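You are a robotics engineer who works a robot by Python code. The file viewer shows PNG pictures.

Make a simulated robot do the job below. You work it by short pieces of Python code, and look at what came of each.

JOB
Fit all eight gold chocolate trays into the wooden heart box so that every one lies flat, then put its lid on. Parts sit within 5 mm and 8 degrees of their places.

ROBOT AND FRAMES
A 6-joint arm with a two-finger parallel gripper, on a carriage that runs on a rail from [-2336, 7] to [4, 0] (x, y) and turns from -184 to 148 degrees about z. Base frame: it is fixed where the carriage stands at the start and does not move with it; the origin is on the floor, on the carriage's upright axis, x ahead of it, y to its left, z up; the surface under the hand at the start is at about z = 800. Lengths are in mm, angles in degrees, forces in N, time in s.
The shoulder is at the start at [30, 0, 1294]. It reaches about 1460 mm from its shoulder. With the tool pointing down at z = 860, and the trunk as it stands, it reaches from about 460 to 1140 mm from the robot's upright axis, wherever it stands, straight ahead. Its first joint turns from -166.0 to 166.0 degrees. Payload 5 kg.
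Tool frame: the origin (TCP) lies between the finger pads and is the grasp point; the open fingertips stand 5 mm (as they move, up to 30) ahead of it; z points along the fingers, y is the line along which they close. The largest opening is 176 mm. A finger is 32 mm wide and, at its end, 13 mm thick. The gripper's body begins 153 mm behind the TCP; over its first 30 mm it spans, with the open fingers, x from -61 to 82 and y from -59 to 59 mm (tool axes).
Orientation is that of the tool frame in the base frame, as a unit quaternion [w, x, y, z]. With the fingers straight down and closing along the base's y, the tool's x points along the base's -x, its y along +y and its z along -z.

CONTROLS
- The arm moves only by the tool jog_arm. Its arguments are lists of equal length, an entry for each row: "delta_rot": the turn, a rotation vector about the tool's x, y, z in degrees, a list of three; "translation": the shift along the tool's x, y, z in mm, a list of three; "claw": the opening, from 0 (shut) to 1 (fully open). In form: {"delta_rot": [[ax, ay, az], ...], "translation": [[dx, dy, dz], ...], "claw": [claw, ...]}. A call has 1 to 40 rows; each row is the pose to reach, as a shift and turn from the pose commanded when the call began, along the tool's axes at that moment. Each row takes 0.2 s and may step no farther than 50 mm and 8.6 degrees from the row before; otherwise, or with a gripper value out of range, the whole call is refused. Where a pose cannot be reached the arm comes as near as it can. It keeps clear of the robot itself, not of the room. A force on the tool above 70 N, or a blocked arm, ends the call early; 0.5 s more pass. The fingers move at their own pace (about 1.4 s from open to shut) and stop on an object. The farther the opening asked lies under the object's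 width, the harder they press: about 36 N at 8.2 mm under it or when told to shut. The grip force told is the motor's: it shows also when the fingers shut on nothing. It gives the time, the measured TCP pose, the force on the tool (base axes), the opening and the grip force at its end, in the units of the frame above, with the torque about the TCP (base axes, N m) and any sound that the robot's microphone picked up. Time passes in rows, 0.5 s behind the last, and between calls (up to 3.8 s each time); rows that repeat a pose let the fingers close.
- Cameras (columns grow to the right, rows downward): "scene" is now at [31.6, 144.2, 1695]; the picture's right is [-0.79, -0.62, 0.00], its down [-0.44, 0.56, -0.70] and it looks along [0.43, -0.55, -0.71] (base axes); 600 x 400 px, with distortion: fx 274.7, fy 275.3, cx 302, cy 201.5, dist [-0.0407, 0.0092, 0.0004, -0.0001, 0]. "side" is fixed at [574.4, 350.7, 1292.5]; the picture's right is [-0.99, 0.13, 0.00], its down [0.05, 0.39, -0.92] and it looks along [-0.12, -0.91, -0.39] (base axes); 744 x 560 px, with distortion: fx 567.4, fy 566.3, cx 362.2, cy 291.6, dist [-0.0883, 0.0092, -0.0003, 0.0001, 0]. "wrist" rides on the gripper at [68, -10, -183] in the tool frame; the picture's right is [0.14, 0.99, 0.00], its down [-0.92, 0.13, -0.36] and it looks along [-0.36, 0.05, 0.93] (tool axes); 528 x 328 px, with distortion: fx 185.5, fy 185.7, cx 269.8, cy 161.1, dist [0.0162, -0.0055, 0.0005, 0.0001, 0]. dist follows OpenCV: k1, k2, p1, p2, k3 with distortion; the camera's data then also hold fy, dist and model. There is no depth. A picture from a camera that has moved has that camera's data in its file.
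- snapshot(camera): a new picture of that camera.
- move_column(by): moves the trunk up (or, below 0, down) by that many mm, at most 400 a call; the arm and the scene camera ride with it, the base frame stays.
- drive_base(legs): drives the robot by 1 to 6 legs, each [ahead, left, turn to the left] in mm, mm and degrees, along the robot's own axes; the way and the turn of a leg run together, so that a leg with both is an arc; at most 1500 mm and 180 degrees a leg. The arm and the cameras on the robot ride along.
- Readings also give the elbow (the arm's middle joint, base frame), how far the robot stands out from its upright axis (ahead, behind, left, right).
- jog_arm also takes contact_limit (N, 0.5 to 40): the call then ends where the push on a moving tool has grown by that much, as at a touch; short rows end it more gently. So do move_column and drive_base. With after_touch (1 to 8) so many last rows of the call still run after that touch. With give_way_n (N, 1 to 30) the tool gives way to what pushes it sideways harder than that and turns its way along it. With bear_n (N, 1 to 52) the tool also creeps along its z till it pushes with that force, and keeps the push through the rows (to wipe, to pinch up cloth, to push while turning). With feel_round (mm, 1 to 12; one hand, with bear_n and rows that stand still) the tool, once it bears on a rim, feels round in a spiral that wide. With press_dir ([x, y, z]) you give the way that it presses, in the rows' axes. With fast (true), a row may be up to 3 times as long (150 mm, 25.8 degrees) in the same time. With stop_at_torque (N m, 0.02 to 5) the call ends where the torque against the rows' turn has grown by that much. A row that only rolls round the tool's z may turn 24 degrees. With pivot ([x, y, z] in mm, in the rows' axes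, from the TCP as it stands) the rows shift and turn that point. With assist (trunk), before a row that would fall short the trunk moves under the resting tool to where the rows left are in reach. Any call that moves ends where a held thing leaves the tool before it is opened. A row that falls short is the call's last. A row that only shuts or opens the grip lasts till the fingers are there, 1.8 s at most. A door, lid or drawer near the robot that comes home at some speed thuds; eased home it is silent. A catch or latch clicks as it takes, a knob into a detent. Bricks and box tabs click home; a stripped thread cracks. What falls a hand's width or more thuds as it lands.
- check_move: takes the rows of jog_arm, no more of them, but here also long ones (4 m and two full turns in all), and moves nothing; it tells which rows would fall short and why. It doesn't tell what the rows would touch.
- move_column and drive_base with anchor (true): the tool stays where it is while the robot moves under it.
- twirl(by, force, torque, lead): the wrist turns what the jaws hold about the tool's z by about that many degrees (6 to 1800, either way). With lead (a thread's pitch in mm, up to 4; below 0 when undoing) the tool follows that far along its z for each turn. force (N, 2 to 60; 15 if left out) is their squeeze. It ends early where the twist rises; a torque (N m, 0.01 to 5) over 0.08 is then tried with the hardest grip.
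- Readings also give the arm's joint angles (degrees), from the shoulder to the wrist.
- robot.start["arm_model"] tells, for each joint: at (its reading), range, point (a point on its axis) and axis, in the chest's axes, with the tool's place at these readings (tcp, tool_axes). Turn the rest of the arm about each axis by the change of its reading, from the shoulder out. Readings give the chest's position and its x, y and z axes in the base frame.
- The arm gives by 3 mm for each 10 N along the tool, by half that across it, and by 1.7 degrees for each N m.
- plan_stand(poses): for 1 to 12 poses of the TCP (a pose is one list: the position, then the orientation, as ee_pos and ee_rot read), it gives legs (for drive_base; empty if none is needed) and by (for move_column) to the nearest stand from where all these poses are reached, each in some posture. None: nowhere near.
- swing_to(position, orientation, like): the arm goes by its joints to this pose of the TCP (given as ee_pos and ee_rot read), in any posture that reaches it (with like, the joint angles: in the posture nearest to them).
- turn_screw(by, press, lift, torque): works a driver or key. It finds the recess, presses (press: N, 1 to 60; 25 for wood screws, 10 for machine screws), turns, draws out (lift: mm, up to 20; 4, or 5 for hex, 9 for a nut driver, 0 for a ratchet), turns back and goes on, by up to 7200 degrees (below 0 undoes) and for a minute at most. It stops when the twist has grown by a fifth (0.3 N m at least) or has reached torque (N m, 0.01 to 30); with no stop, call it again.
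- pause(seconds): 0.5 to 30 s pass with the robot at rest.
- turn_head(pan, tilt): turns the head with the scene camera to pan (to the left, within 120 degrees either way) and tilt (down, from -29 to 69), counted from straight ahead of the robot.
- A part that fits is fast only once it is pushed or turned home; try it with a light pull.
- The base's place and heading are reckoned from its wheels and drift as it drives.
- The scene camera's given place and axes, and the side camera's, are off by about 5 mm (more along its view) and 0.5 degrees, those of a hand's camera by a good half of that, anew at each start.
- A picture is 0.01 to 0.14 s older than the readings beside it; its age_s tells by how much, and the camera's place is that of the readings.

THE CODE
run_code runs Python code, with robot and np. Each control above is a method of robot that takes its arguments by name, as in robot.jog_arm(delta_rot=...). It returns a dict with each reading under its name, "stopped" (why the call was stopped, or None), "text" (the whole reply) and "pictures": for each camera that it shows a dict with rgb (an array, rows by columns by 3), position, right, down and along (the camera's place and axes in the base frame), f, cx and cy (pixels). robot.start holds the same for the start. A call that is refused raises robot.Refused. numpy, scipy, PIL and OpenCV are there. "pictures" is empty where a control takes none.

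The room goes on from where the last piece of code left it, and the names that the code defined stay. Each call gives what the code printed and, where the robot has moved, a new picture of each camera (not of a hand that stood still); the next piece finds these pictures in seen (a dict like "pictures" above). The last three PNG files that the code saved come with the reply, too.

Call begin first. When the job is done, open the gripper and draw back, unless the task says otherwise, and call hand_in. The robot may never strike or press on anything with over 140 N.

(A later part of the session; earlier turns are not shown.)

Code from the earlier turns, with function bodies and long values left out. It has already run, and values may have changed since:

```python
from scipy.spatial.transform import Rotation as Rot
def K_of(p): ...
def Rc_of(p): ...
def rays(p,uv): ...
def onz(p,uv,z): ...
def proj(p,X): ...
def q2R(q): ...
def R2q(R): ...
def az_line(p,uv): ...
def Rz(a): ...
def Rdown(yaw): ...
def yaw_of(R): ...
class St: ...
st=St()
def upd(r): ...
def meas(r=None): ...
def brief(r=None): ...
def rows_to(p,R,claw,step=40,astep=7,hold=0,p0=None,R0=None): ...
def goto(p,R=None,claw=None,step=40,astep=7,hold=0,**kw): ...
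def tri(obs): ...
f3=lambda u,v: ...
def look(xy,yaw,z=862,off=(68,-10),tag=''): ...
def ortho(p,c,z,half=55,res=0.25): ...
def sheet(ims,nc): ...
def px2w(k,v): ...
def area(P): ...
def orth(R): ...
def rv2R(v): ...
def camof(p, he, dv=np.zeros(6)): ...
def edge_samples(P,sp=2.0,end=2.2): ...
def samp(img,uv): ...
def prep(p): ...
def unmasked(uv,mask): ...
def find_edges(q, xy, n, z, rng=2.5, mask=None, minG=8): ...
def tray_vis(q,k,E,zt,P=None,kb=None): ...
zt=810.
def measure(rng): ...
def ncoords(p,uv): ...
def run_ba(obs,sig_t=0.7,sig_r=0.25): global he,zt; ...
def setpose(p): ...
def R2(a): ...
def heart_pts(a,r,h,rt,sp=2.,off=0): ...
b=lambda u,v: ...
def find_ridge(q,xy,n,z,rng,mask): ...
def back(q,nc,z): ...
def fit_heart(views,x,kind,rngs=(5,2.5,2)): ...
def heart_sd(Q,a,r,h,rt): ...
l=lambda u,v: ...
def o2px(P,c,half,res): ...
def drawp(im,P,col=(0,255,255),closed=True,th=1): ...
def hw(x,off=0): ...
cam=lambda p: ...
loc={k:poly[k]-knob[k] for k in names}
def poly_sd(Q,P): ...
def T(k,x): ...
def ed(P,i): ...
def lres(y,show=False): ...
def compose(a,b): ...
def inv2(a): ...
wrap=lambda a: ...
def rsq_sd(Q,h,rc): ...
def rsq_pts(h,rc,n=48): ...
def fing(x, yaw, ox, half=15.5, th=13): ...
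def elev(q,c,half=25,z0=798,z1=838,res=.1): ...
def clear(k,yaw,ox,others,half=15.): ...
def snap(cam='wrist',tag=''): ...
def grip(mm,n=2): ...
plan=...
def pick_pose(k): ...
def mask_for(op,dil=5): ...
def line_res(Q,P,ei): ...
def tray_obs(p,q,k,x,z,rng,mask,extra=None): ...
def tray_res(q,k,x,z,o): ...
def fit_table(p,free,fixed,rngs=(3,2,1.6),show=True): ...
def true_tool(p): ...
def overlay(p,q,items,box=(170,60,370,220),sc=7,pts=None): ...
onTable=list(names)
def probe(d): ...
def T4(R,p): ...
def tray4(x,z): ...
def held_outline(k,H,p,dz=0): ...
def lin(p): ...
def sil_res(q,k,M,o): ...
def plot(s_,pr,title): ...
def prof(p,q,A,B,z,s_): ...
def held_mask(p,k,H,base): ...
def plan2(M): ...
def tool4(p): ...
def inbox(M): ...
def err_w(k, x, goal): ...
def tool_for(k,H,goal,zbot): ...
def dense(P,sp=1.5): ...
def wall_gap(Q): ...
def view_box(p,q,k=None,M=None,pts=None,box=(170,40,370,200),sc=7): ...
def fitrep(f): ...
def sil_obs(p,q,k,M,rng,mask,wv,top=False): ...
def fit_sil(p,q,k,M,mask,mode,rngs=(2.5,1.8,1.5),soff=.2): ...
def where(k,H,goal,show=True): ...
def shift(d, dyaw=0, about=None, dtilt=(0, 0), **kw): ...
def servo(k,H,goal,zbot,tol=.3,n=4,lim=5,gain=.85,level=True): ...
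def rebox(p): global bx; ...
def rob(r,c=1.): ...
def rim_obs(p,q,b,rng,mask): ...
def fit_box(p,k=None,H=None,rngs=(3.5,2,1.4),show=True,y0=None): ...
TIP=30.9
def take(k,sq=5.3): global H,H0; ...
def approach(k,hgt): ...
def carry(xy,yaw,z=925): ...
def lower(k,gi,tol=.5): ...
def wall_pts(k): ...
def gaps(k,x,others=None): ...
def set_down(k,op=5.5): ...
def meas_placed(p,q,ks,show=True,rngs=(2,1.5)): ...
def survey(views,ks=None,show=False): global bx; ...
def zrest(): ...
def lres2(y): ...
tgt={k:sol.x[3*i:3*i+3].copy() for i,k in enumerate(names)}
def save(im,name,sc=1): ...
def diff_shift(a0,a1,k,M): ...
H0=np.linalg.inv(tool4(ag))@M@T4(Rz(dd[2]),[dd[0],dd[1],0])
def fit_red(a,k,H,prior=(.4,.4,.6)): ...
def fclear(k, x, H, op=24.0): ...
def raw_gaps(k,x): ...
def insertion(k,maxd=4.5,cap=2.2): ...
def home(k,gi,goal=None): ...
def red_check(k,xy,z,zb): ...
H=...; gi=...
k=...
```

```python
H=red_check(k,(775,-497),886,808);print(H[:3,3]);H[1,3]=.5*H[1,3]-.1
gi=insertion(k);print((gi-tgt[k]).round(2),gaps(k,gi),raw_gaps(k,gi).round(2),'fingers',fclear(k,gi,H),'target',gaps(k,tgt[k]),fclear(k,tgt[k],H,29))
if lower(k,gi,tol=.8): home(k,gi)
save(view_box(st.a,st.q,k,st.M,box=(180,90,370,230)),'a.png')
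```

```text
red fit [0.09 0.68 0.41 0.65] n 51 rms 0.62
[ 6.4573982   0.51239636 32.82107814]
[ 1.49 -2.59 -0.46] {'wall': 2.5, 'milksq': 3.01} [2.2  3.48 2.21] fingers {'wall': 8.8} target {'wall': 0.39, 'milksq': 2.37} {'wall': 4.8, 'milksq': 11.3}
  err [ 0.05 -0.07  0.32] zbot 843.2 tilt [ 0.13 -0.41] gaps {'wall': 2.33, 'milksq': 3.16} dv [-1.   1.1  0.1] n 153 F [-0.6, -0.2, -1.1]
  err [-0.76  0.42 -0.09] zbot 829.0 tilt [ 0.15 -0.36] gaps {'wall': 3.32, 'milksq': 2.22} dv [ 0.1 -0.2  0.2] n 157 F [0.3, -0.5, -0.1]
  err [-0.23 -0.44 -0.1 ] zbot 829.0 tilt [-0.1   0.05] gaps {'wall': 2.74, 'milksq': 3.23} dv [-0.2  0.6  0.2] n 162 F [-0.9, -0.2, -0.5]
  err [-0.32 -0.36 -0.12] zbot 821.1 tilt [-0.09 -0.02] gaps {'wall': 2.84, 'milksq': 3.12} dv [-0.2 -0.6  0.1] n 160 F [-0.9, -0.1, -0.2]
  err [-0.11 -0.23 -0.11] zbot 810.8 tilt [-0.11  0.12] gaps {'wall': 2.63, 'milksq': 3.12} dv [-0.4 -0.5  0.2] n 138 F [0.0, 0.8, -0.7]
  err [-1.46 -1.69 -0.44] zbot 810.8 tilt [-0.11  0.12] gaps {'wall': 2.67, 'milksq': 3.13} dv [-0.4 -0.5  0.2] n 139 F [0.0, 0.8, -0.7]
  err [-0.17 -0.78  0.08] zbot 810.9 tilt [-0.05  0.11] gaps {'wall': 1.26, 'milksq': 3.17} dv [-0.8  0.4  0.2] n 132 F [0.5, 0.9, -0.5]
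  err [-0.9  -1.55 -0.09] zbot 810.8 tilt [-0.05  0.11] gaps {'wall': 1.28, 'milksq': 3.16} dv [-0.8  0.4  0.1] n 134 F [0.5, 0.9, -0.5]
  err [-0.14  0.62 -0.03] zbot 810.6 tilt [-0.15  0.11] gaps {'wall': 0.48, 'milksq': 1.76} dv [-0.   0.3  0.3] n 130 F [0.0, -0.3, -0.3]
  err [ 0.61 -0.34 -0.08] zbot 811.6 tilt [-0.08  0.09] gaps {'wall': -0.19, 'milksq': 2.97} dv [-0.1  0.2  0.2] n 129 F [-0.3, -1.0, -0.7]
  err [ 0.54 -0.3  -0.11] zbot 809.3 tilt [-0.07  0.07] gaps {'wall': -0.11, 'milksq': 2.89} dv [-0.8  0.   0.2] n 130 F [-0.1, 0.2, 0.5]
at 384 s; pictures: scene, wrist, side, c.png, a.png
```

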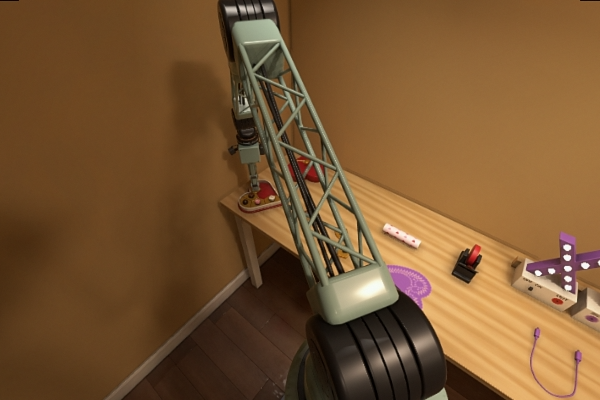

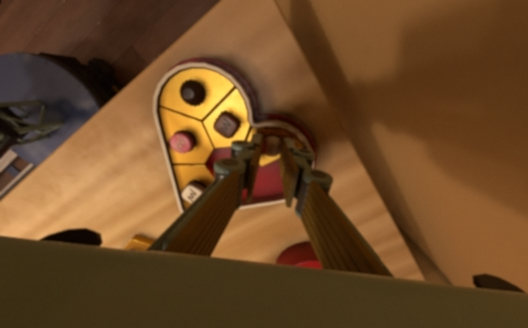

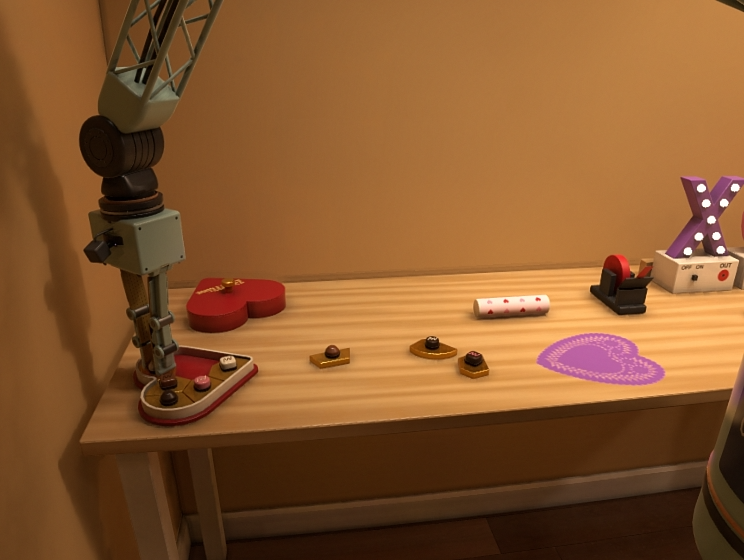

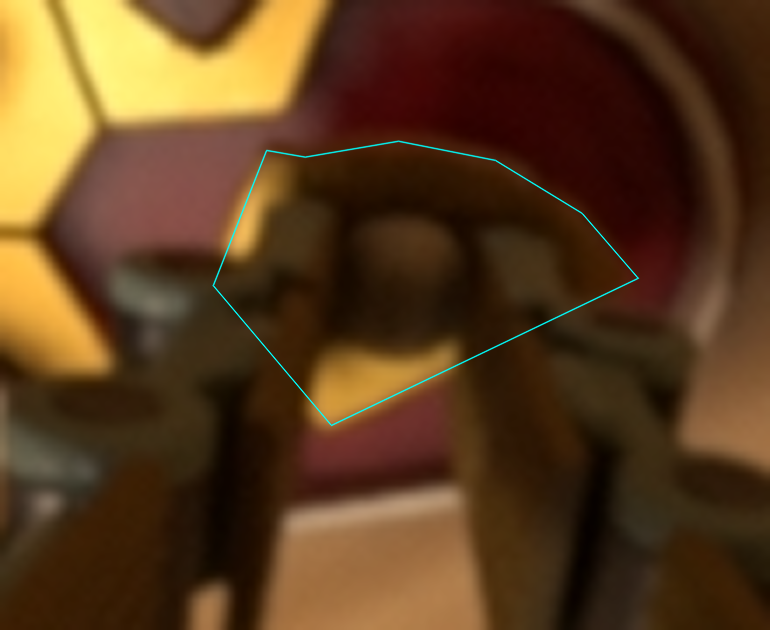

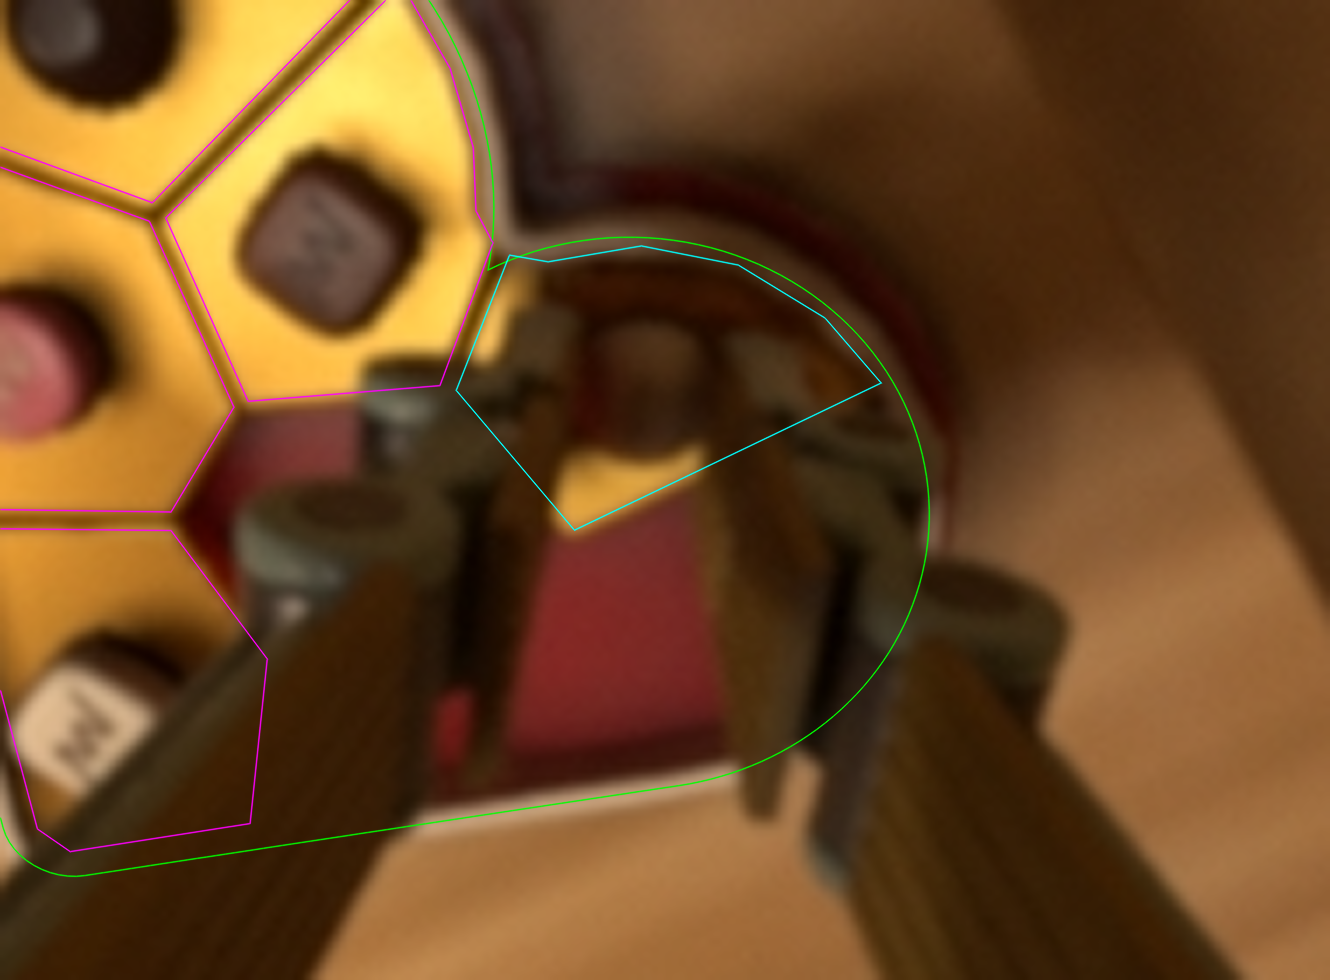

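```python
H=H0.copy();H[1,3]=-.1
def nudge(k,want,n=4,tol=.4):
    for i in range(n):
        e,z=where(k,H,tgt[k])
        if np.linalg.norm(e[:2]-want)<tol: break
        r=shift([*((want-e[:2])*.7),.6 if z<809.3 else 0],-e[2]*.6 if abs(e[2])>.3 else 0,hold=4);F=np.array(r['mean force']);print('    F',F)
        if np.linalg.norm(F[:2])>1.3: where(k,H,tgt[k]);break
nudge(k,np.array([.35,.35]))
if set_down(k):
    survey([((745,-465),0),((785,-460),-80)])
```

```text
err [-0.02 -0.53 -0.51] zbot 809.3 tilt [-0.07  0.07] gaps {'wall': 0.6, 'milksq': 2.66} dv [-0.9  0.   0.2] n 133 F [-0.1, 0.2, 0.5]
    F [ 0.01  0.08 -0.63]
  err [-0.01  0.98  0.03] zbot 810.0 tilt [-0.11  0.09] gaps {'wall': 0.12, 'milksq': 1.55} dv [-0.5 -0.   0.2] n 133 F [-0.3, 0.1, -0.2]
    F [ 0.14 -0.23 -0.02]
  err [-0.3  -0.45 -0.04] zbot 809.8 tilt [-0.08  0.1 ] gaps {'wall': 0.69, 'milksq': 2.58} dv [-1.1 -0.1  0.2] n 131 F [-0.5, -0.2, -0.7]
    F [ 0.2   0.03 -0.33]
  err [-0.6   0.38  0.05] zbot 810.2 tilt [-0.07  0.07] gaps {'wall': 0.94, 'milksq': 1.74} dv [-0.6 -0.4  0.2] n 133 F [-0.1, 0.0, 0.2]
    F [-0.67  0.08 -0.04]
  err [ 0.61  0.15 -0.04] zbot 808.8 tilt [-0.06  0.09] gaps {'wall': -0.2, 'milksq': 2.57} dv [-0.9 -0.6  0.2] n 135 F [-0.5, -0.1, 3.4]
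    F [-0.57  0.18  2.36]
pos [ 803.  -476.   851.3] yaw -131.99 tilt 0.36 F [0.0, -0.6, -0.5] M [-0.01, 0.02, 0.01] open 29.2 grip 0.0 stop None
  box fit dv [ 0.69  0.19 -0.4   0.01 -0.    0.02] n 229 / 229 rms 0.15
  box fit dv [ 0.05 -0.51 -0.65 -0.01 -0.02  0.02] n 228 / 228 rms 0.13
   pink err [-0.76  0.81  0.35] spread [0.18 0.49 0.97] 2 {'wall': -0.72, 'whsq': 3.41, 'darkdome': 2.55, 'milksq': 2.68}
   whsq err [-1.17 -0.22  0.63] spread [0. 0. 0.] 1 {'wall': -0.46, 'pink': 3.41}
   darkdome err [-0.25  0.53  0.56] spread [0. 0. 0.] 1 {'wall': 0.32, 'pink': 2.55, 'milksq': 2.09}
   milksq err [-0.55  0.58  0.37] spread [0.1  0.54 0.26] 2 {'wall': 1.13, 'pink': 2.68, 'darkdome': 2.09, 'whdome': 2.79}
   whdome err [ 0.27  0.05 -0.37] spread [0.05 0.17 0.36] 2 {'wall': 0.27, 'milksq': 2.79}
box [ 775.14 -448.29  -72.7 ]
at 404 s; pictures: scene, wrist, side, b.png
```

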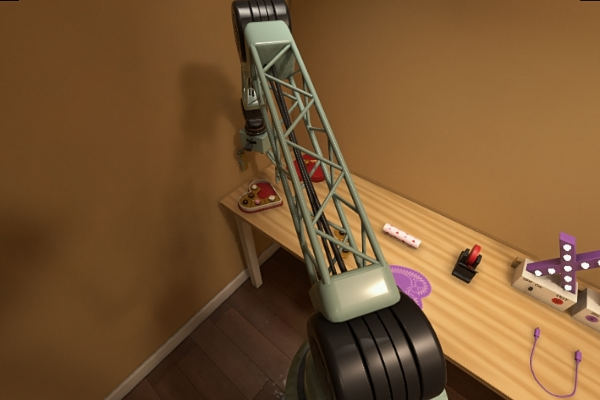

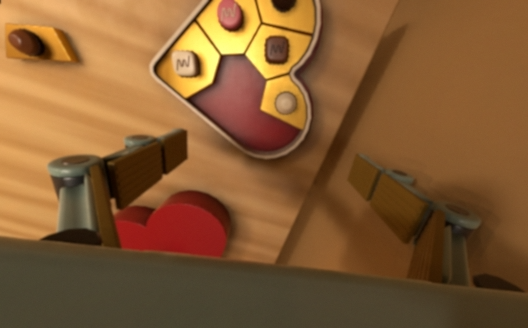

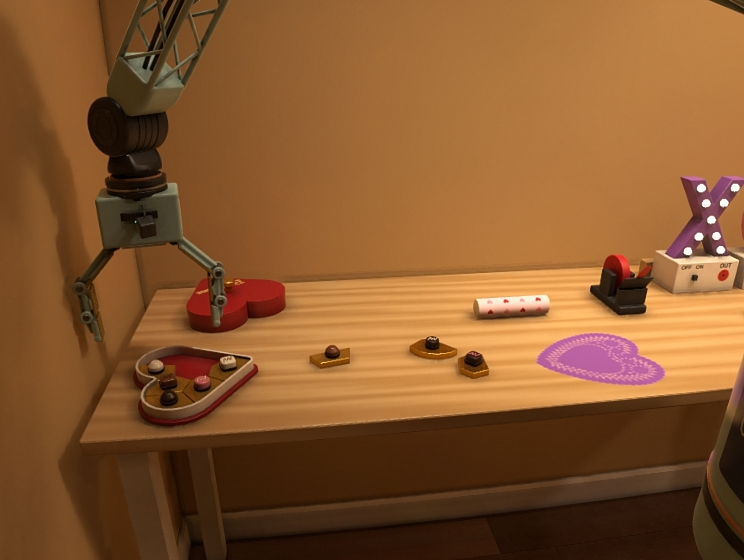

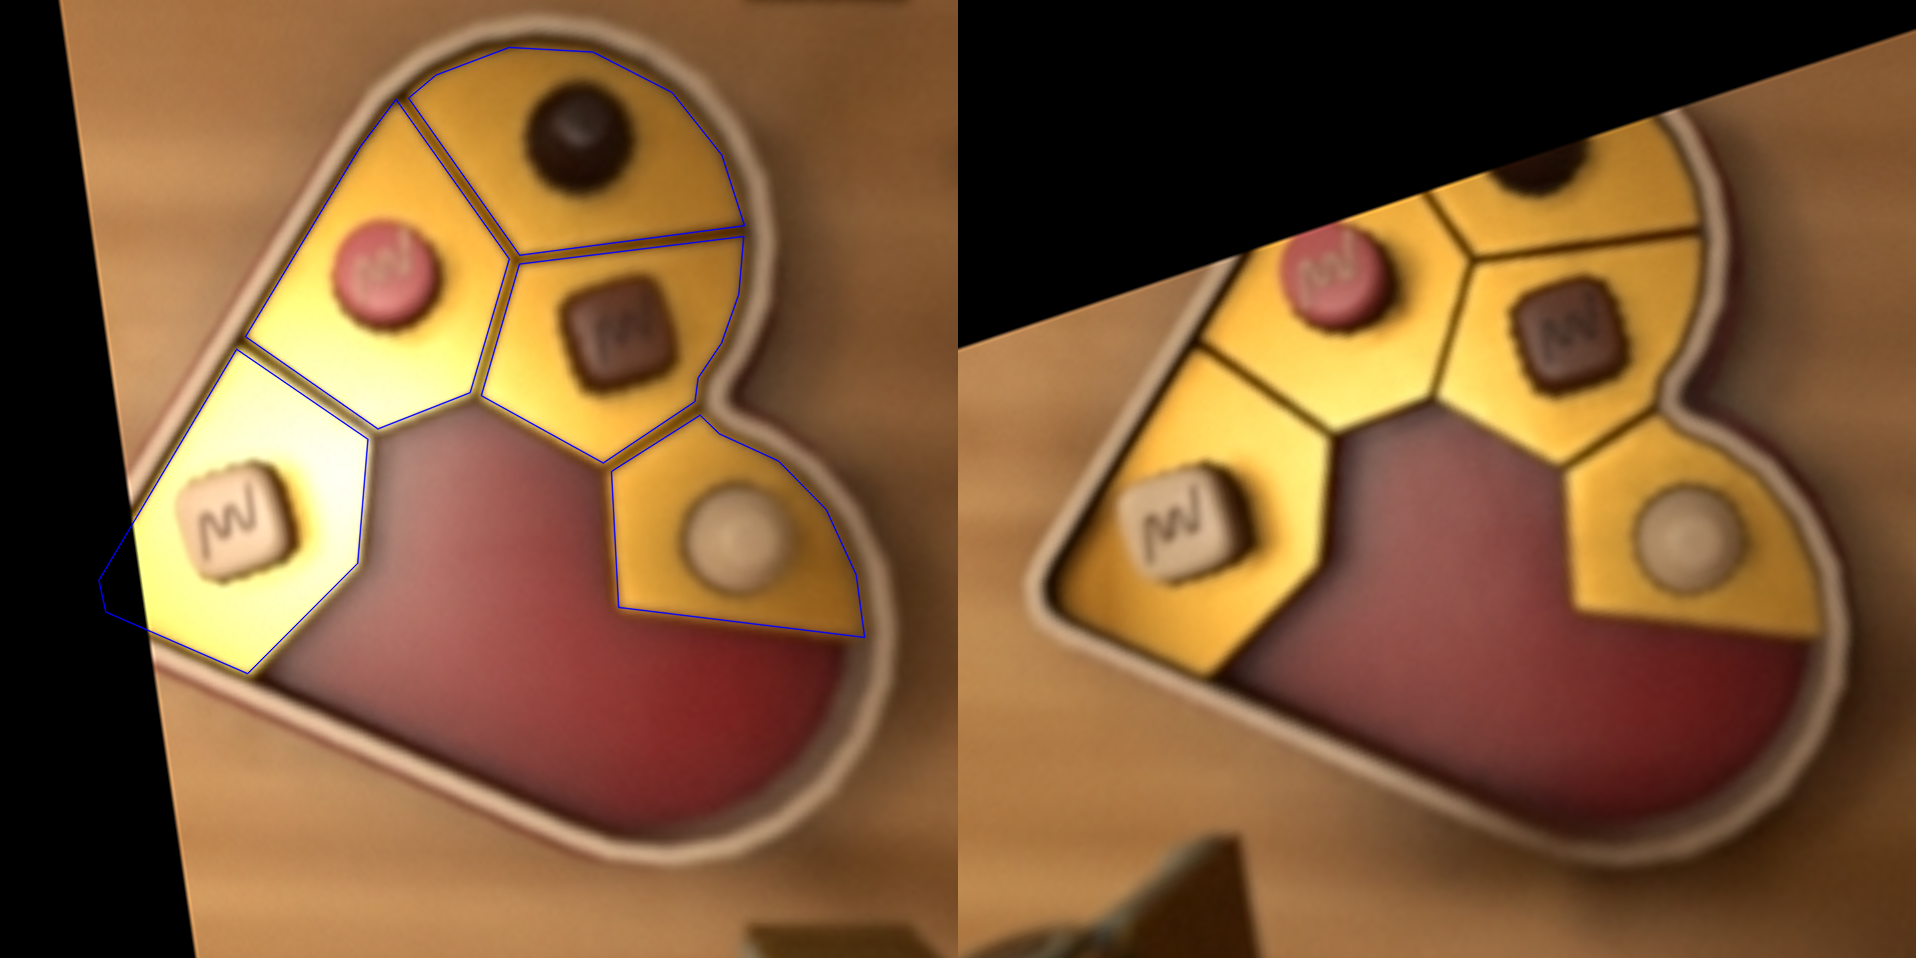

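```python
goto([700,-520,910],claw=35/176,step=25)
k='darkrd'
if approach(k,2.8):
    take(k);print(H[:3,3])
    H=red_check(k,(660,-748),925,835);print(H[:3,3])
```

```text
dv [-0.31 -0.42  0.87 -0.01 -0.   -0.02] {'darksq': (13, 0.2), 'milkdome': (40, 0.35), 'darkrd': (21, 0.44)}
darkrd moved by [-1.51  0.54 -0.29]
CHECK
at 411 s; pictures: scene, wrist, side, a.png
```

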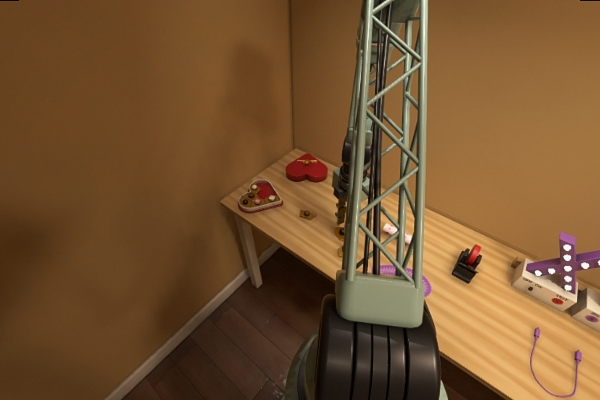

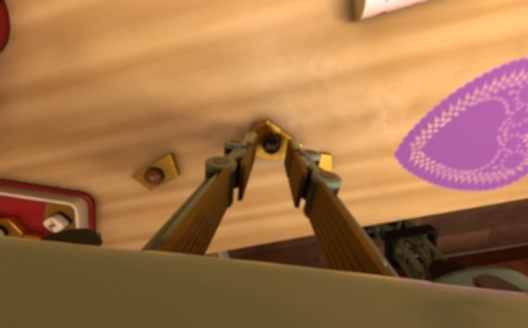

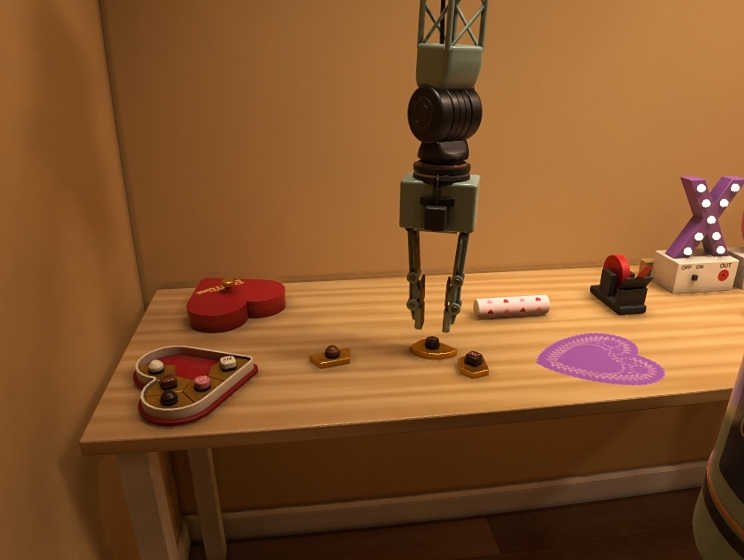

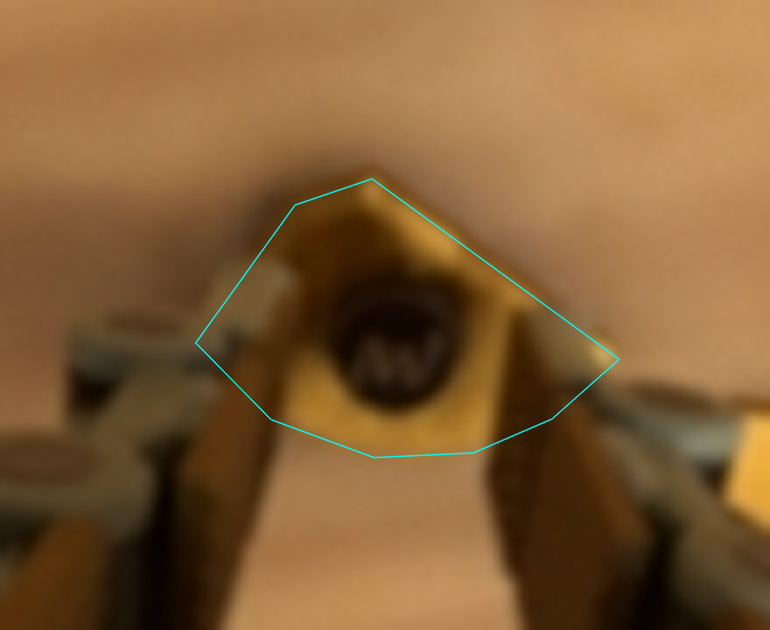

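```python
def descend(k,hgt):
    xy,yaw=pick_pose(k);zg=zt+TIP+hgt;oth=[o for o in onTable if o!=k]
    a=snap(tag='pre');fit_table(a,[],onTable)
    for z in(zg+9,zg,zg,zg):
        pt,Rt=true_tool(a);e=(pt+Rt@[0,0,TIP])[:2]-xy;dz=z-pt[2] if z==zg else z-st.cp[2]
        tl=Rot.from_matrix(Rdown(yaw)@Rt.T).as_rotvec(degrees=True)*.8;tl[abs(tl)<.15]=0;dR=rv2R(tl);c=st.cp+st.cR@[0,0,TIP]
        r=goto(c+dR@(st.cp-c)+[*(-e*.9),dz],dR@st.cR,step=6,hold=2,contact_limit=4)
        a=snap(tag='pre');q,X=fit_table(a,[],onTable,show=False);pt,Rt=true_tool(a);e=(pt+Rt@[0,0,TIP])[:2]-xy
        print('  at',e.round(2),'tips above tray %.1f'%(pt[2]-TIP-zt),'rot err',Rot.from_matrix(Rt@Rdown(yaw).T).as_rotvec(degrees=True).round(2),r['stopped'])
        if r['stopped']: return False
        if z==zg and np.linalg.norm(e)<.6 and abs(pt[2]-zg)<.8: break
    st.a0=a;return True
def lid_check(k,yaws):
    ys=[]
    for yw in yaws:
        f=(925-H[2,3]-835)/(183+H[2,3]);p=np.array([660,-748.])+(Rdown(yw)@[68*f-H[0,3],-10*f,0])[:2]
        carry(p,yw);a=snap(tag='red');Hn=fit_red(a,k,H,prior=(.6,.4,.6));ys.append(plan2(np.linalg.inv(H)@Hn));M=tool4(a)@Hn
        W=np.c_[loc[k],np.zeros(len(loc[k]))]@M[:3,:3].T+M[:3,3];st.ims.append(overlay(a,cam(a),[(W[:,:2],W[:,2],(0,255,255))],(215,105,325,195),7))
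    save(np.hstack(st.ims),'c.png');y=np.mean(ys,0);return H@T4(Rz(y[2]),[y[0],y[1],0])
if descend(k,2.8):
    take(k);st.ims=[];H=lid_check(k,[0,-69]);print(H0[:3,3],H[:3,3])
```

```text
dv [-0.3  -0.46  0.89 -0.01 -0.   -0.02] {'darkrd': (22, 0.59), 'darksq': (13, 0.15), 'milkdome': (41, 0.32)}
  at [ 0.93 -1.17] tips above tray 10.6 rot err [-0.18  0.05  0.09] None
  at [-0.   -0.04] tips above tray 2.2 rot err [-0.12 -0.04  0.06] None
pos [ 339.3 -511.5  842.3] yaw 68.14 tilt 0.26 F [-0.3, 0.3, -0.4] M [-0.02, 0.03, 0.03] open 23.4 grip 18.2 stop None
  shift on closing [-0.02  0.05 -0.23]
  in hand [-3.14  0.17 32.92]
pos [ 337.4 -511.5  922.7] yaw 68.14 tilt 0.26 F [-0.8, 0.5, 0.0] M [-0.02, 0.0, 0.0] open 23.4 grip 19.2 stop None
  red fit [-0.15 -0.62 -0.09  0.7 ] n 46 rms 0.22
  red fit [ 0.28 -0.62 -0.07  0.69] n 49 rms 0.29
[-3.13611738  0.17043232 32.91597033] [-2.58563011 -0.11717514 32.91721951]
at 428 s; pictures: scene, wrist, side, a.png, c.png
```

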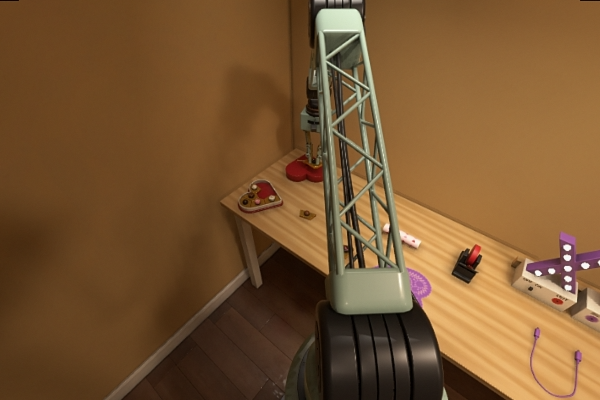

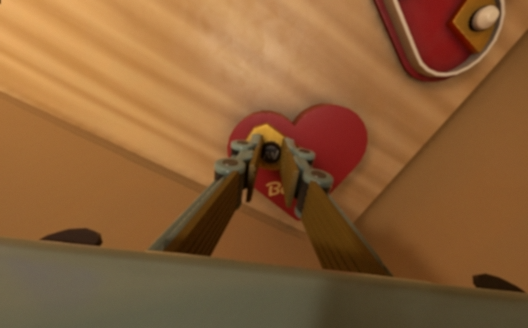

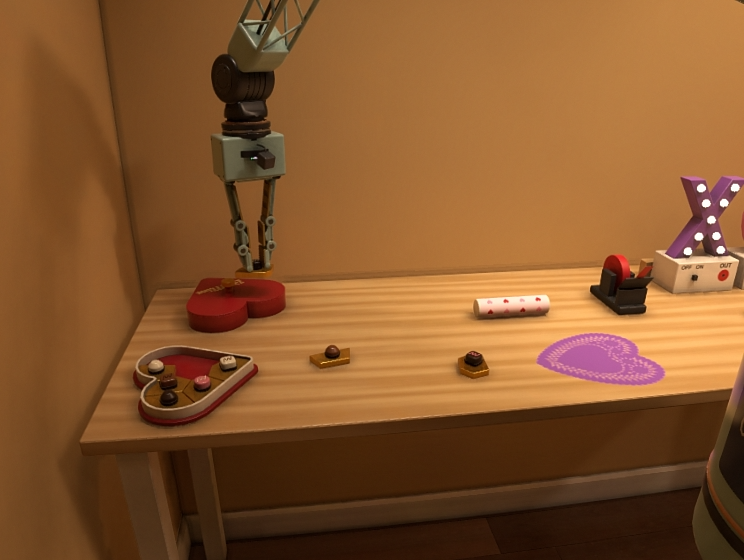

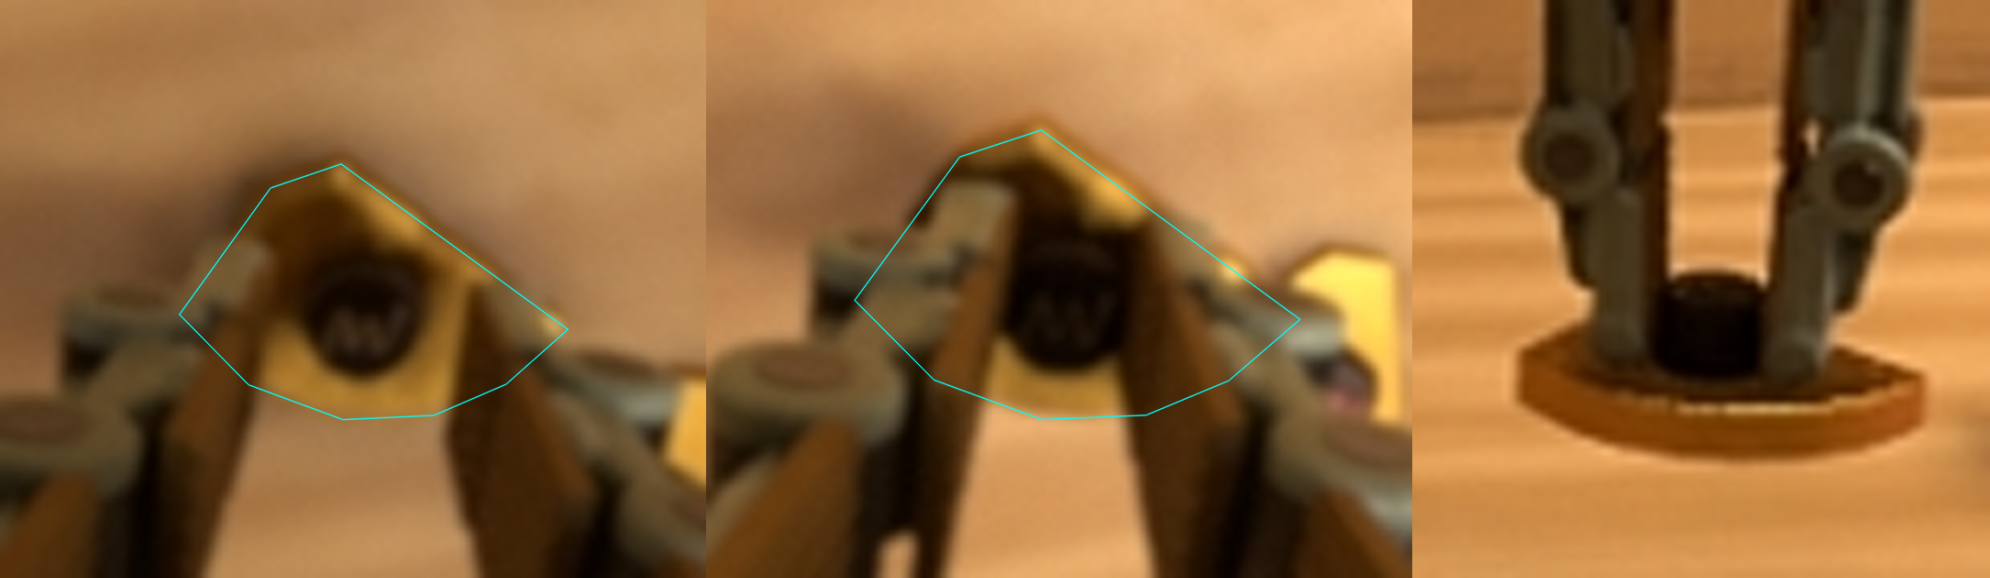

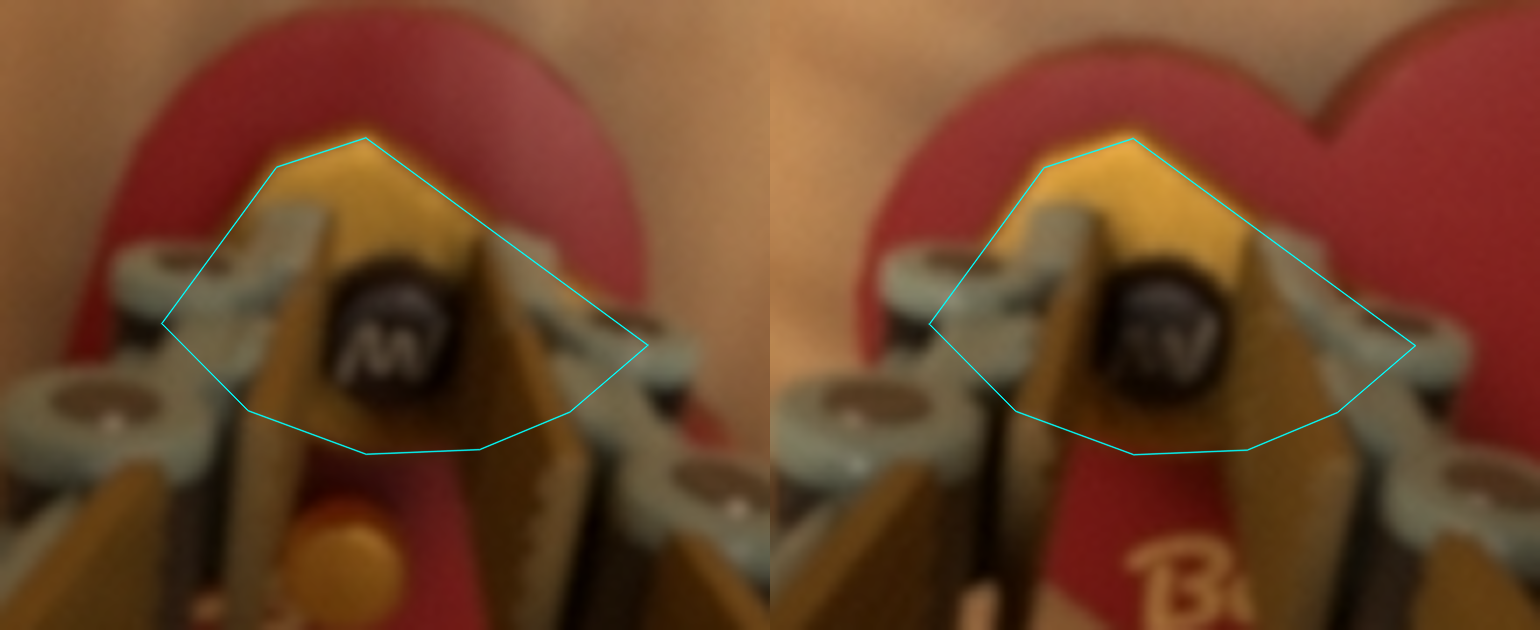

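```python
H[0,3]=-2.85;H[1,3]=-.15
gi=insertion(k);print((gi-tgt[k]).round(2),gaps(k,gi),raw_gaps(k,gi).round(2),'fingers',fclear(k,gi,H),'target',gaps(k,tgt[k]),fclear(k,tgt[k],H,29))
P1,yw=tool_for(k,H,gi,843);carry(P1[:2],yw)
if lower(k,gi,tol=.8): home(k,gi);nudge(k,np.array([.2,-.4]),n=2)
save(view_box(st.a,st.q,k,st.M,box=(170,50,360,190)),'a.png')
```

```text
[-1.12 -0.72 -0.04] {'wall': 1.05, 'whdome': 1.54} [0.75 0.74] fingers {'wall': 5.2, 'whdome': 4.9} target {'wall': 0.39, 'whdome': 2.23} {'wall': 3.1, 'whdome': 6.2}
  err [0.14 0.05 0.09] zbot 843.4 tilt [-0.31 -0.59] gaps {'wall': 1.13, 'whdome': 1.41} dv [-1.1  0.8 -0.1] n 169 F [-0.2, 1.0, -0.1]
  err [-0.4   0.83  0.09] zbot 828.8 tilt [-0.19 -0.54] gaps {'wall': 1.62, 'whdome': 0.7} dv [-0.2  0.8 -0. ] n 163 F [0.3, 0.4, -0.1]
  err [ 0.06 -0.01  0.11] zbot 828.9 tilt [-0.12  0.08] gaps {'wall': 1.03, 'whdome': 1.46} dv [-0.2  0.4 -0.1] n 164 F [0.5, 1.3, -0.9]
  err [-0.32 -1.39  0.11] zbot 820.5 tilt [-0.05  0.15] gaps {'wall': -0.39, 'whdome': 2.88} dv [-0.8  0.3 -0.1] n 163 F [0.4, 0.6, -0.2]
  err [-0.07  0.11  0.11] zbot 820.4 tilt [-0.15  0.22] gaps {'wall': 1.09, 'whdome': 1.36} dv [-0.2  0.5 -0.1] n 167 F [0.0, 1.0, -0.4]
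  err [-0.19  0.63  0.08] zbot 811.0 tilt [-0.13  0.17] gaps {'wall': 1.53, 'whdome': 0.88} dv [-1.3  0.3 -0.1] n 169 F [-0.6, -1.0, -0.3]
  err [-0.84  1.2   0.06] zbot 811.0 tilt [-0.13  0.17] gaps {'wall': 1.54, 'whdome': 0.86} dv [-1.3  0.4 -0.1] n 168 F [-0.6, -1.0, -0.3]
  err [-0.11  0.43  0.06] zbot 811.9 tilt [-0.11  0.2 ] gaps {'wall': 0.95, 'whdome': 1.53} dv [-0.4  0.3 -0.2] n 166 F [-0.1, -0.3, -0.3]
  err [-0.46  0.74  0.05] zbot 811.9 tilt [-0.11  0.2 ] gaps {'wall': 0.94, 'whdome': 1.52} dv [-0.4  0.3 -0.2] n 166 F [-0.1, -0.3, -0.3]
  err [ 0.01 -0.09  0.06] zbot 809.8 tilt [-0.08  0.16] gaps {'wall': 0.4, 'whdome': 2.28} dv [-0.3  0.1 -0.1] n 162 F [0.2, 0.5, -0.5]
  err [ 0.01 -0.08  0.06] zbot 809.8 tilt [-0.08  0.16] gaps {'wall': 0.39, 'whdome': 2.27} dv [-0.3  0.1 -0.1] n 163 F [0.2, 0.5, -0.5]
at 441 s; pictures: scene, wrist, side, a.png
```

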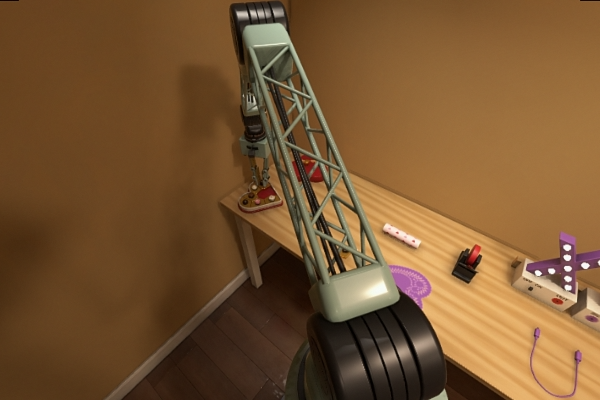

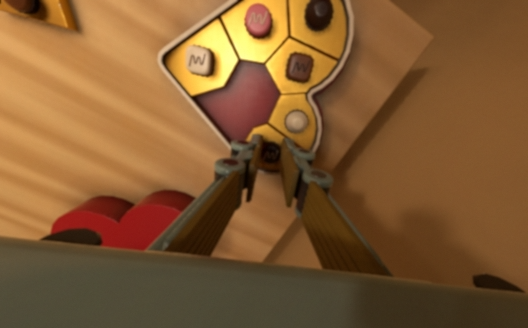

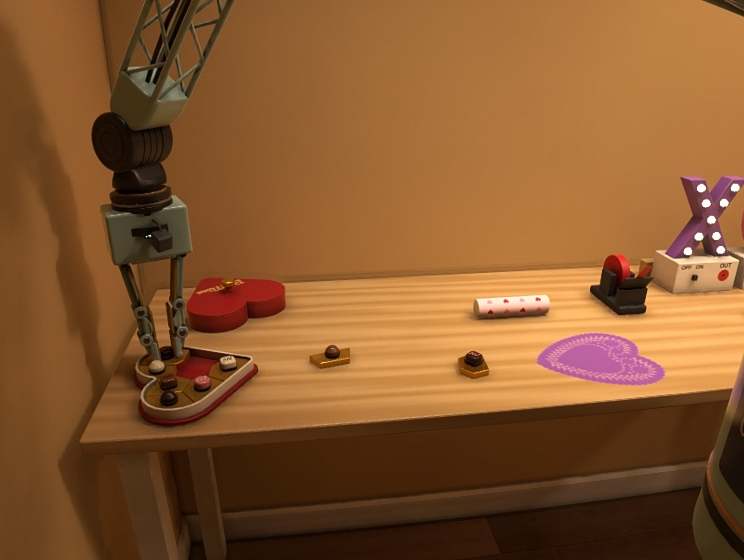

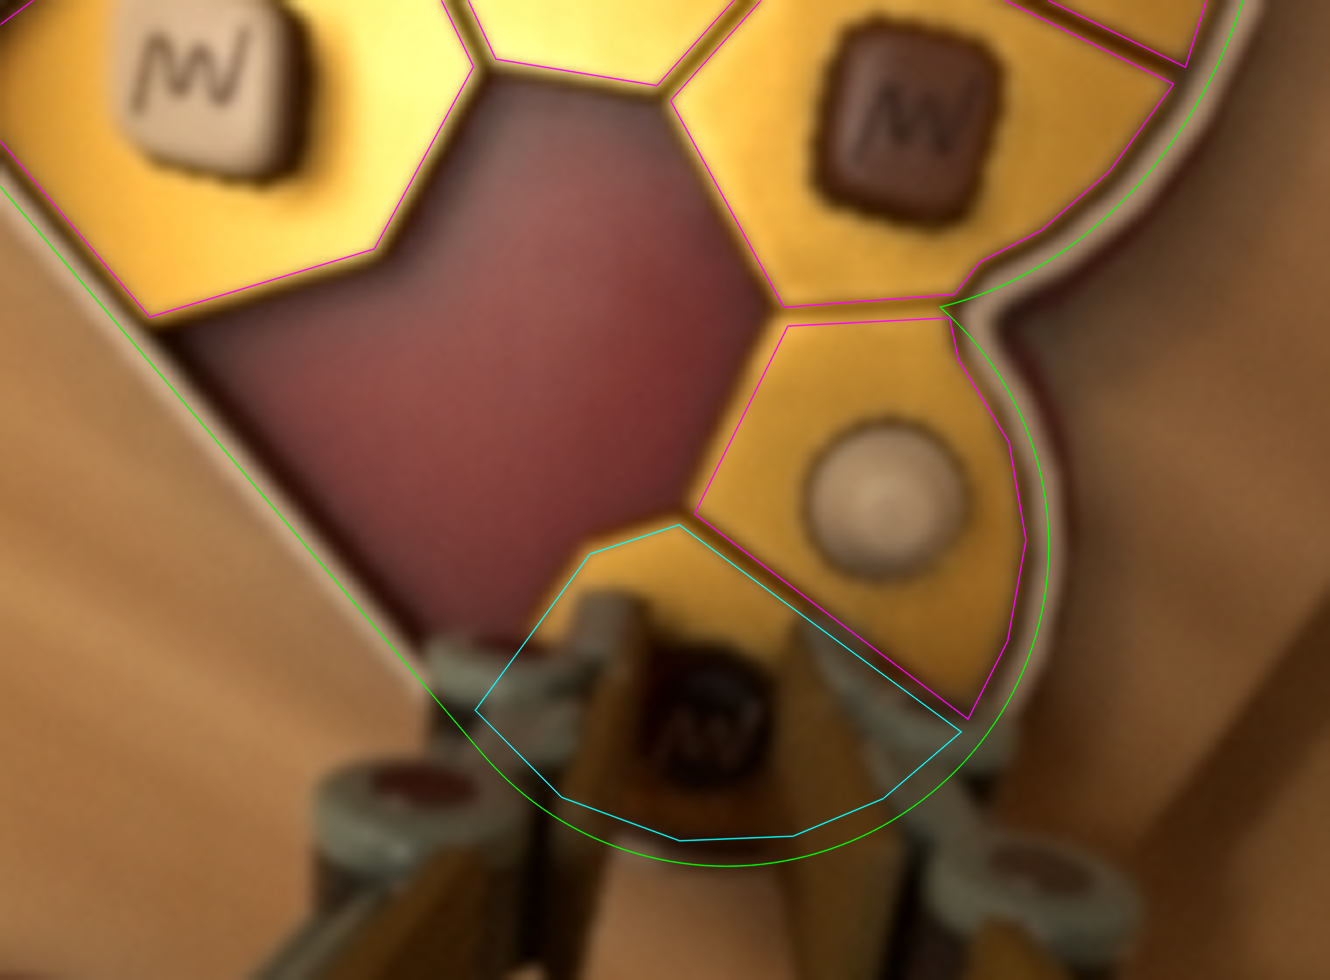

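```python
nudge(k,np.array([.3,-.55]),n=2,tol=.3)
if set_down(k):
    goto([760,-480,905],0)
    survey([((745,-490),0),((745,-480),-60)])
    goto([700,-520,910],claw=35/176,step=25)
    k='milkdome';plan[k]=(-114,5)
    if approach(k,2.5):
        take(k);st.ims=[];H=lid_check(k,[-69,-20]);print(H0[:3,3],H[:3,3])
```

```text
err [ 0.01 -0.09  0.06] zbot 809.8 tilt [-0.08  0.16] gaps {'wall': 0.4, 'whdome': 2.28} dv [-0.3  0.1 -0.1] n 163 F [0.2, 0.5, -0.5]
    F [-0.28  0.24  0.32]
  err [ 0.09 -0.04  0.07] zbot 809.9 tilt [-0.08  0.22] gaps {'wall': 0.32, 'whdome': 2.22} dv [-0.2  0.1 -0.1] n 163 F [-0.4, 0.2, -0.1]
    F [ 0.24 -0.05 -0.15]
  err [ 0.69 -0.81  0.04] zbot 808.7 tilt [-0.1   0.15] gaps {'wall': -0.37, 'whdome': 2.93} dv [-0.9  0.8 -0.1] n 162 F [0.2, 0.3, 0.8]
    F [ 0.2  -0.33  0.38]
  err [ 0.69 -0.82  0.04] zbot 808.7 tilt [-0.1   0.15] gaps {'wall': -0.37, 'whdome': 2.94} dv [-0.9  0.8 -0.1] n 162 F [0.0, 0.3, -0.1]
    F [ 0.05 -0.18  0.06]
  err [ 0.74 -0.82  0.05] zbot 808.6 tilt [-0.03  0.01] gaps {'wall': -0.42, 'whdome': 2.94} dv [-1.2  0.4 -0.1] n 162 F [0.0, 0.5, 2.2]
    F [-0.07  0.17  2.56]
pos [ 798.2 -513.2  850.7] yaw -68.40 tilt 0.11 F [0.0, 0.1, 0.3] M [0.02, -0.01, -0.01] open 28.6 grip 0.0 stop None
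  box fit dv [ 0.2   0.88  0.16  0.02  0.   -0.06] n 233 / 233 rms 0.12
  box fit dv [-0.74  0.62  0.37  0.    0.    0.03] n 195 / 195 rms 0.13
   pink err [-0.41  0.97  0.2 ] spread [0.11 0.02 0.02] 2 {'wall': -0.52, 'whsq': 3.36, 'darkdome': 2.16, 'milksq': 2.25}
   whsq err [-0.91 -0.    0.67] spread [0.11 0.03 0.03] 2 {'wall': -0.12, 'pink': 3.36}
   milksq err [-0.5   0.84  0.77] spread [0.08 0.01 0.09] 2 {'wall': 1.21, 'pink': 2.25, 'darkdome': 1.98, 'whdome': 2.7}
   whdome err [-0.8   0.02  1.41] spread [0.13 0.04 0.41] 2 {'wall': 0.65, 'milksq': 2.7, 'darkrd': 1.7}
   darkrd err [ 0.76 -0.12 -0.1 ] spread [0.03 0.25 0.64] 2 {'wall': -0.41, 'whdome': 1.7}
box [ 775.41 -449.05  -72.69]
dv [-0.12  0.11  0.09  0.01  0.03 -0.02] {'darksq': (14, 0.42), 'milkdome': (6, 0.1)}
milkdome moved by [ 0.01 -0.06 -0.42]
CHECK
at 464 s; pictures: scene, wrist, side, b.png, a.png
```

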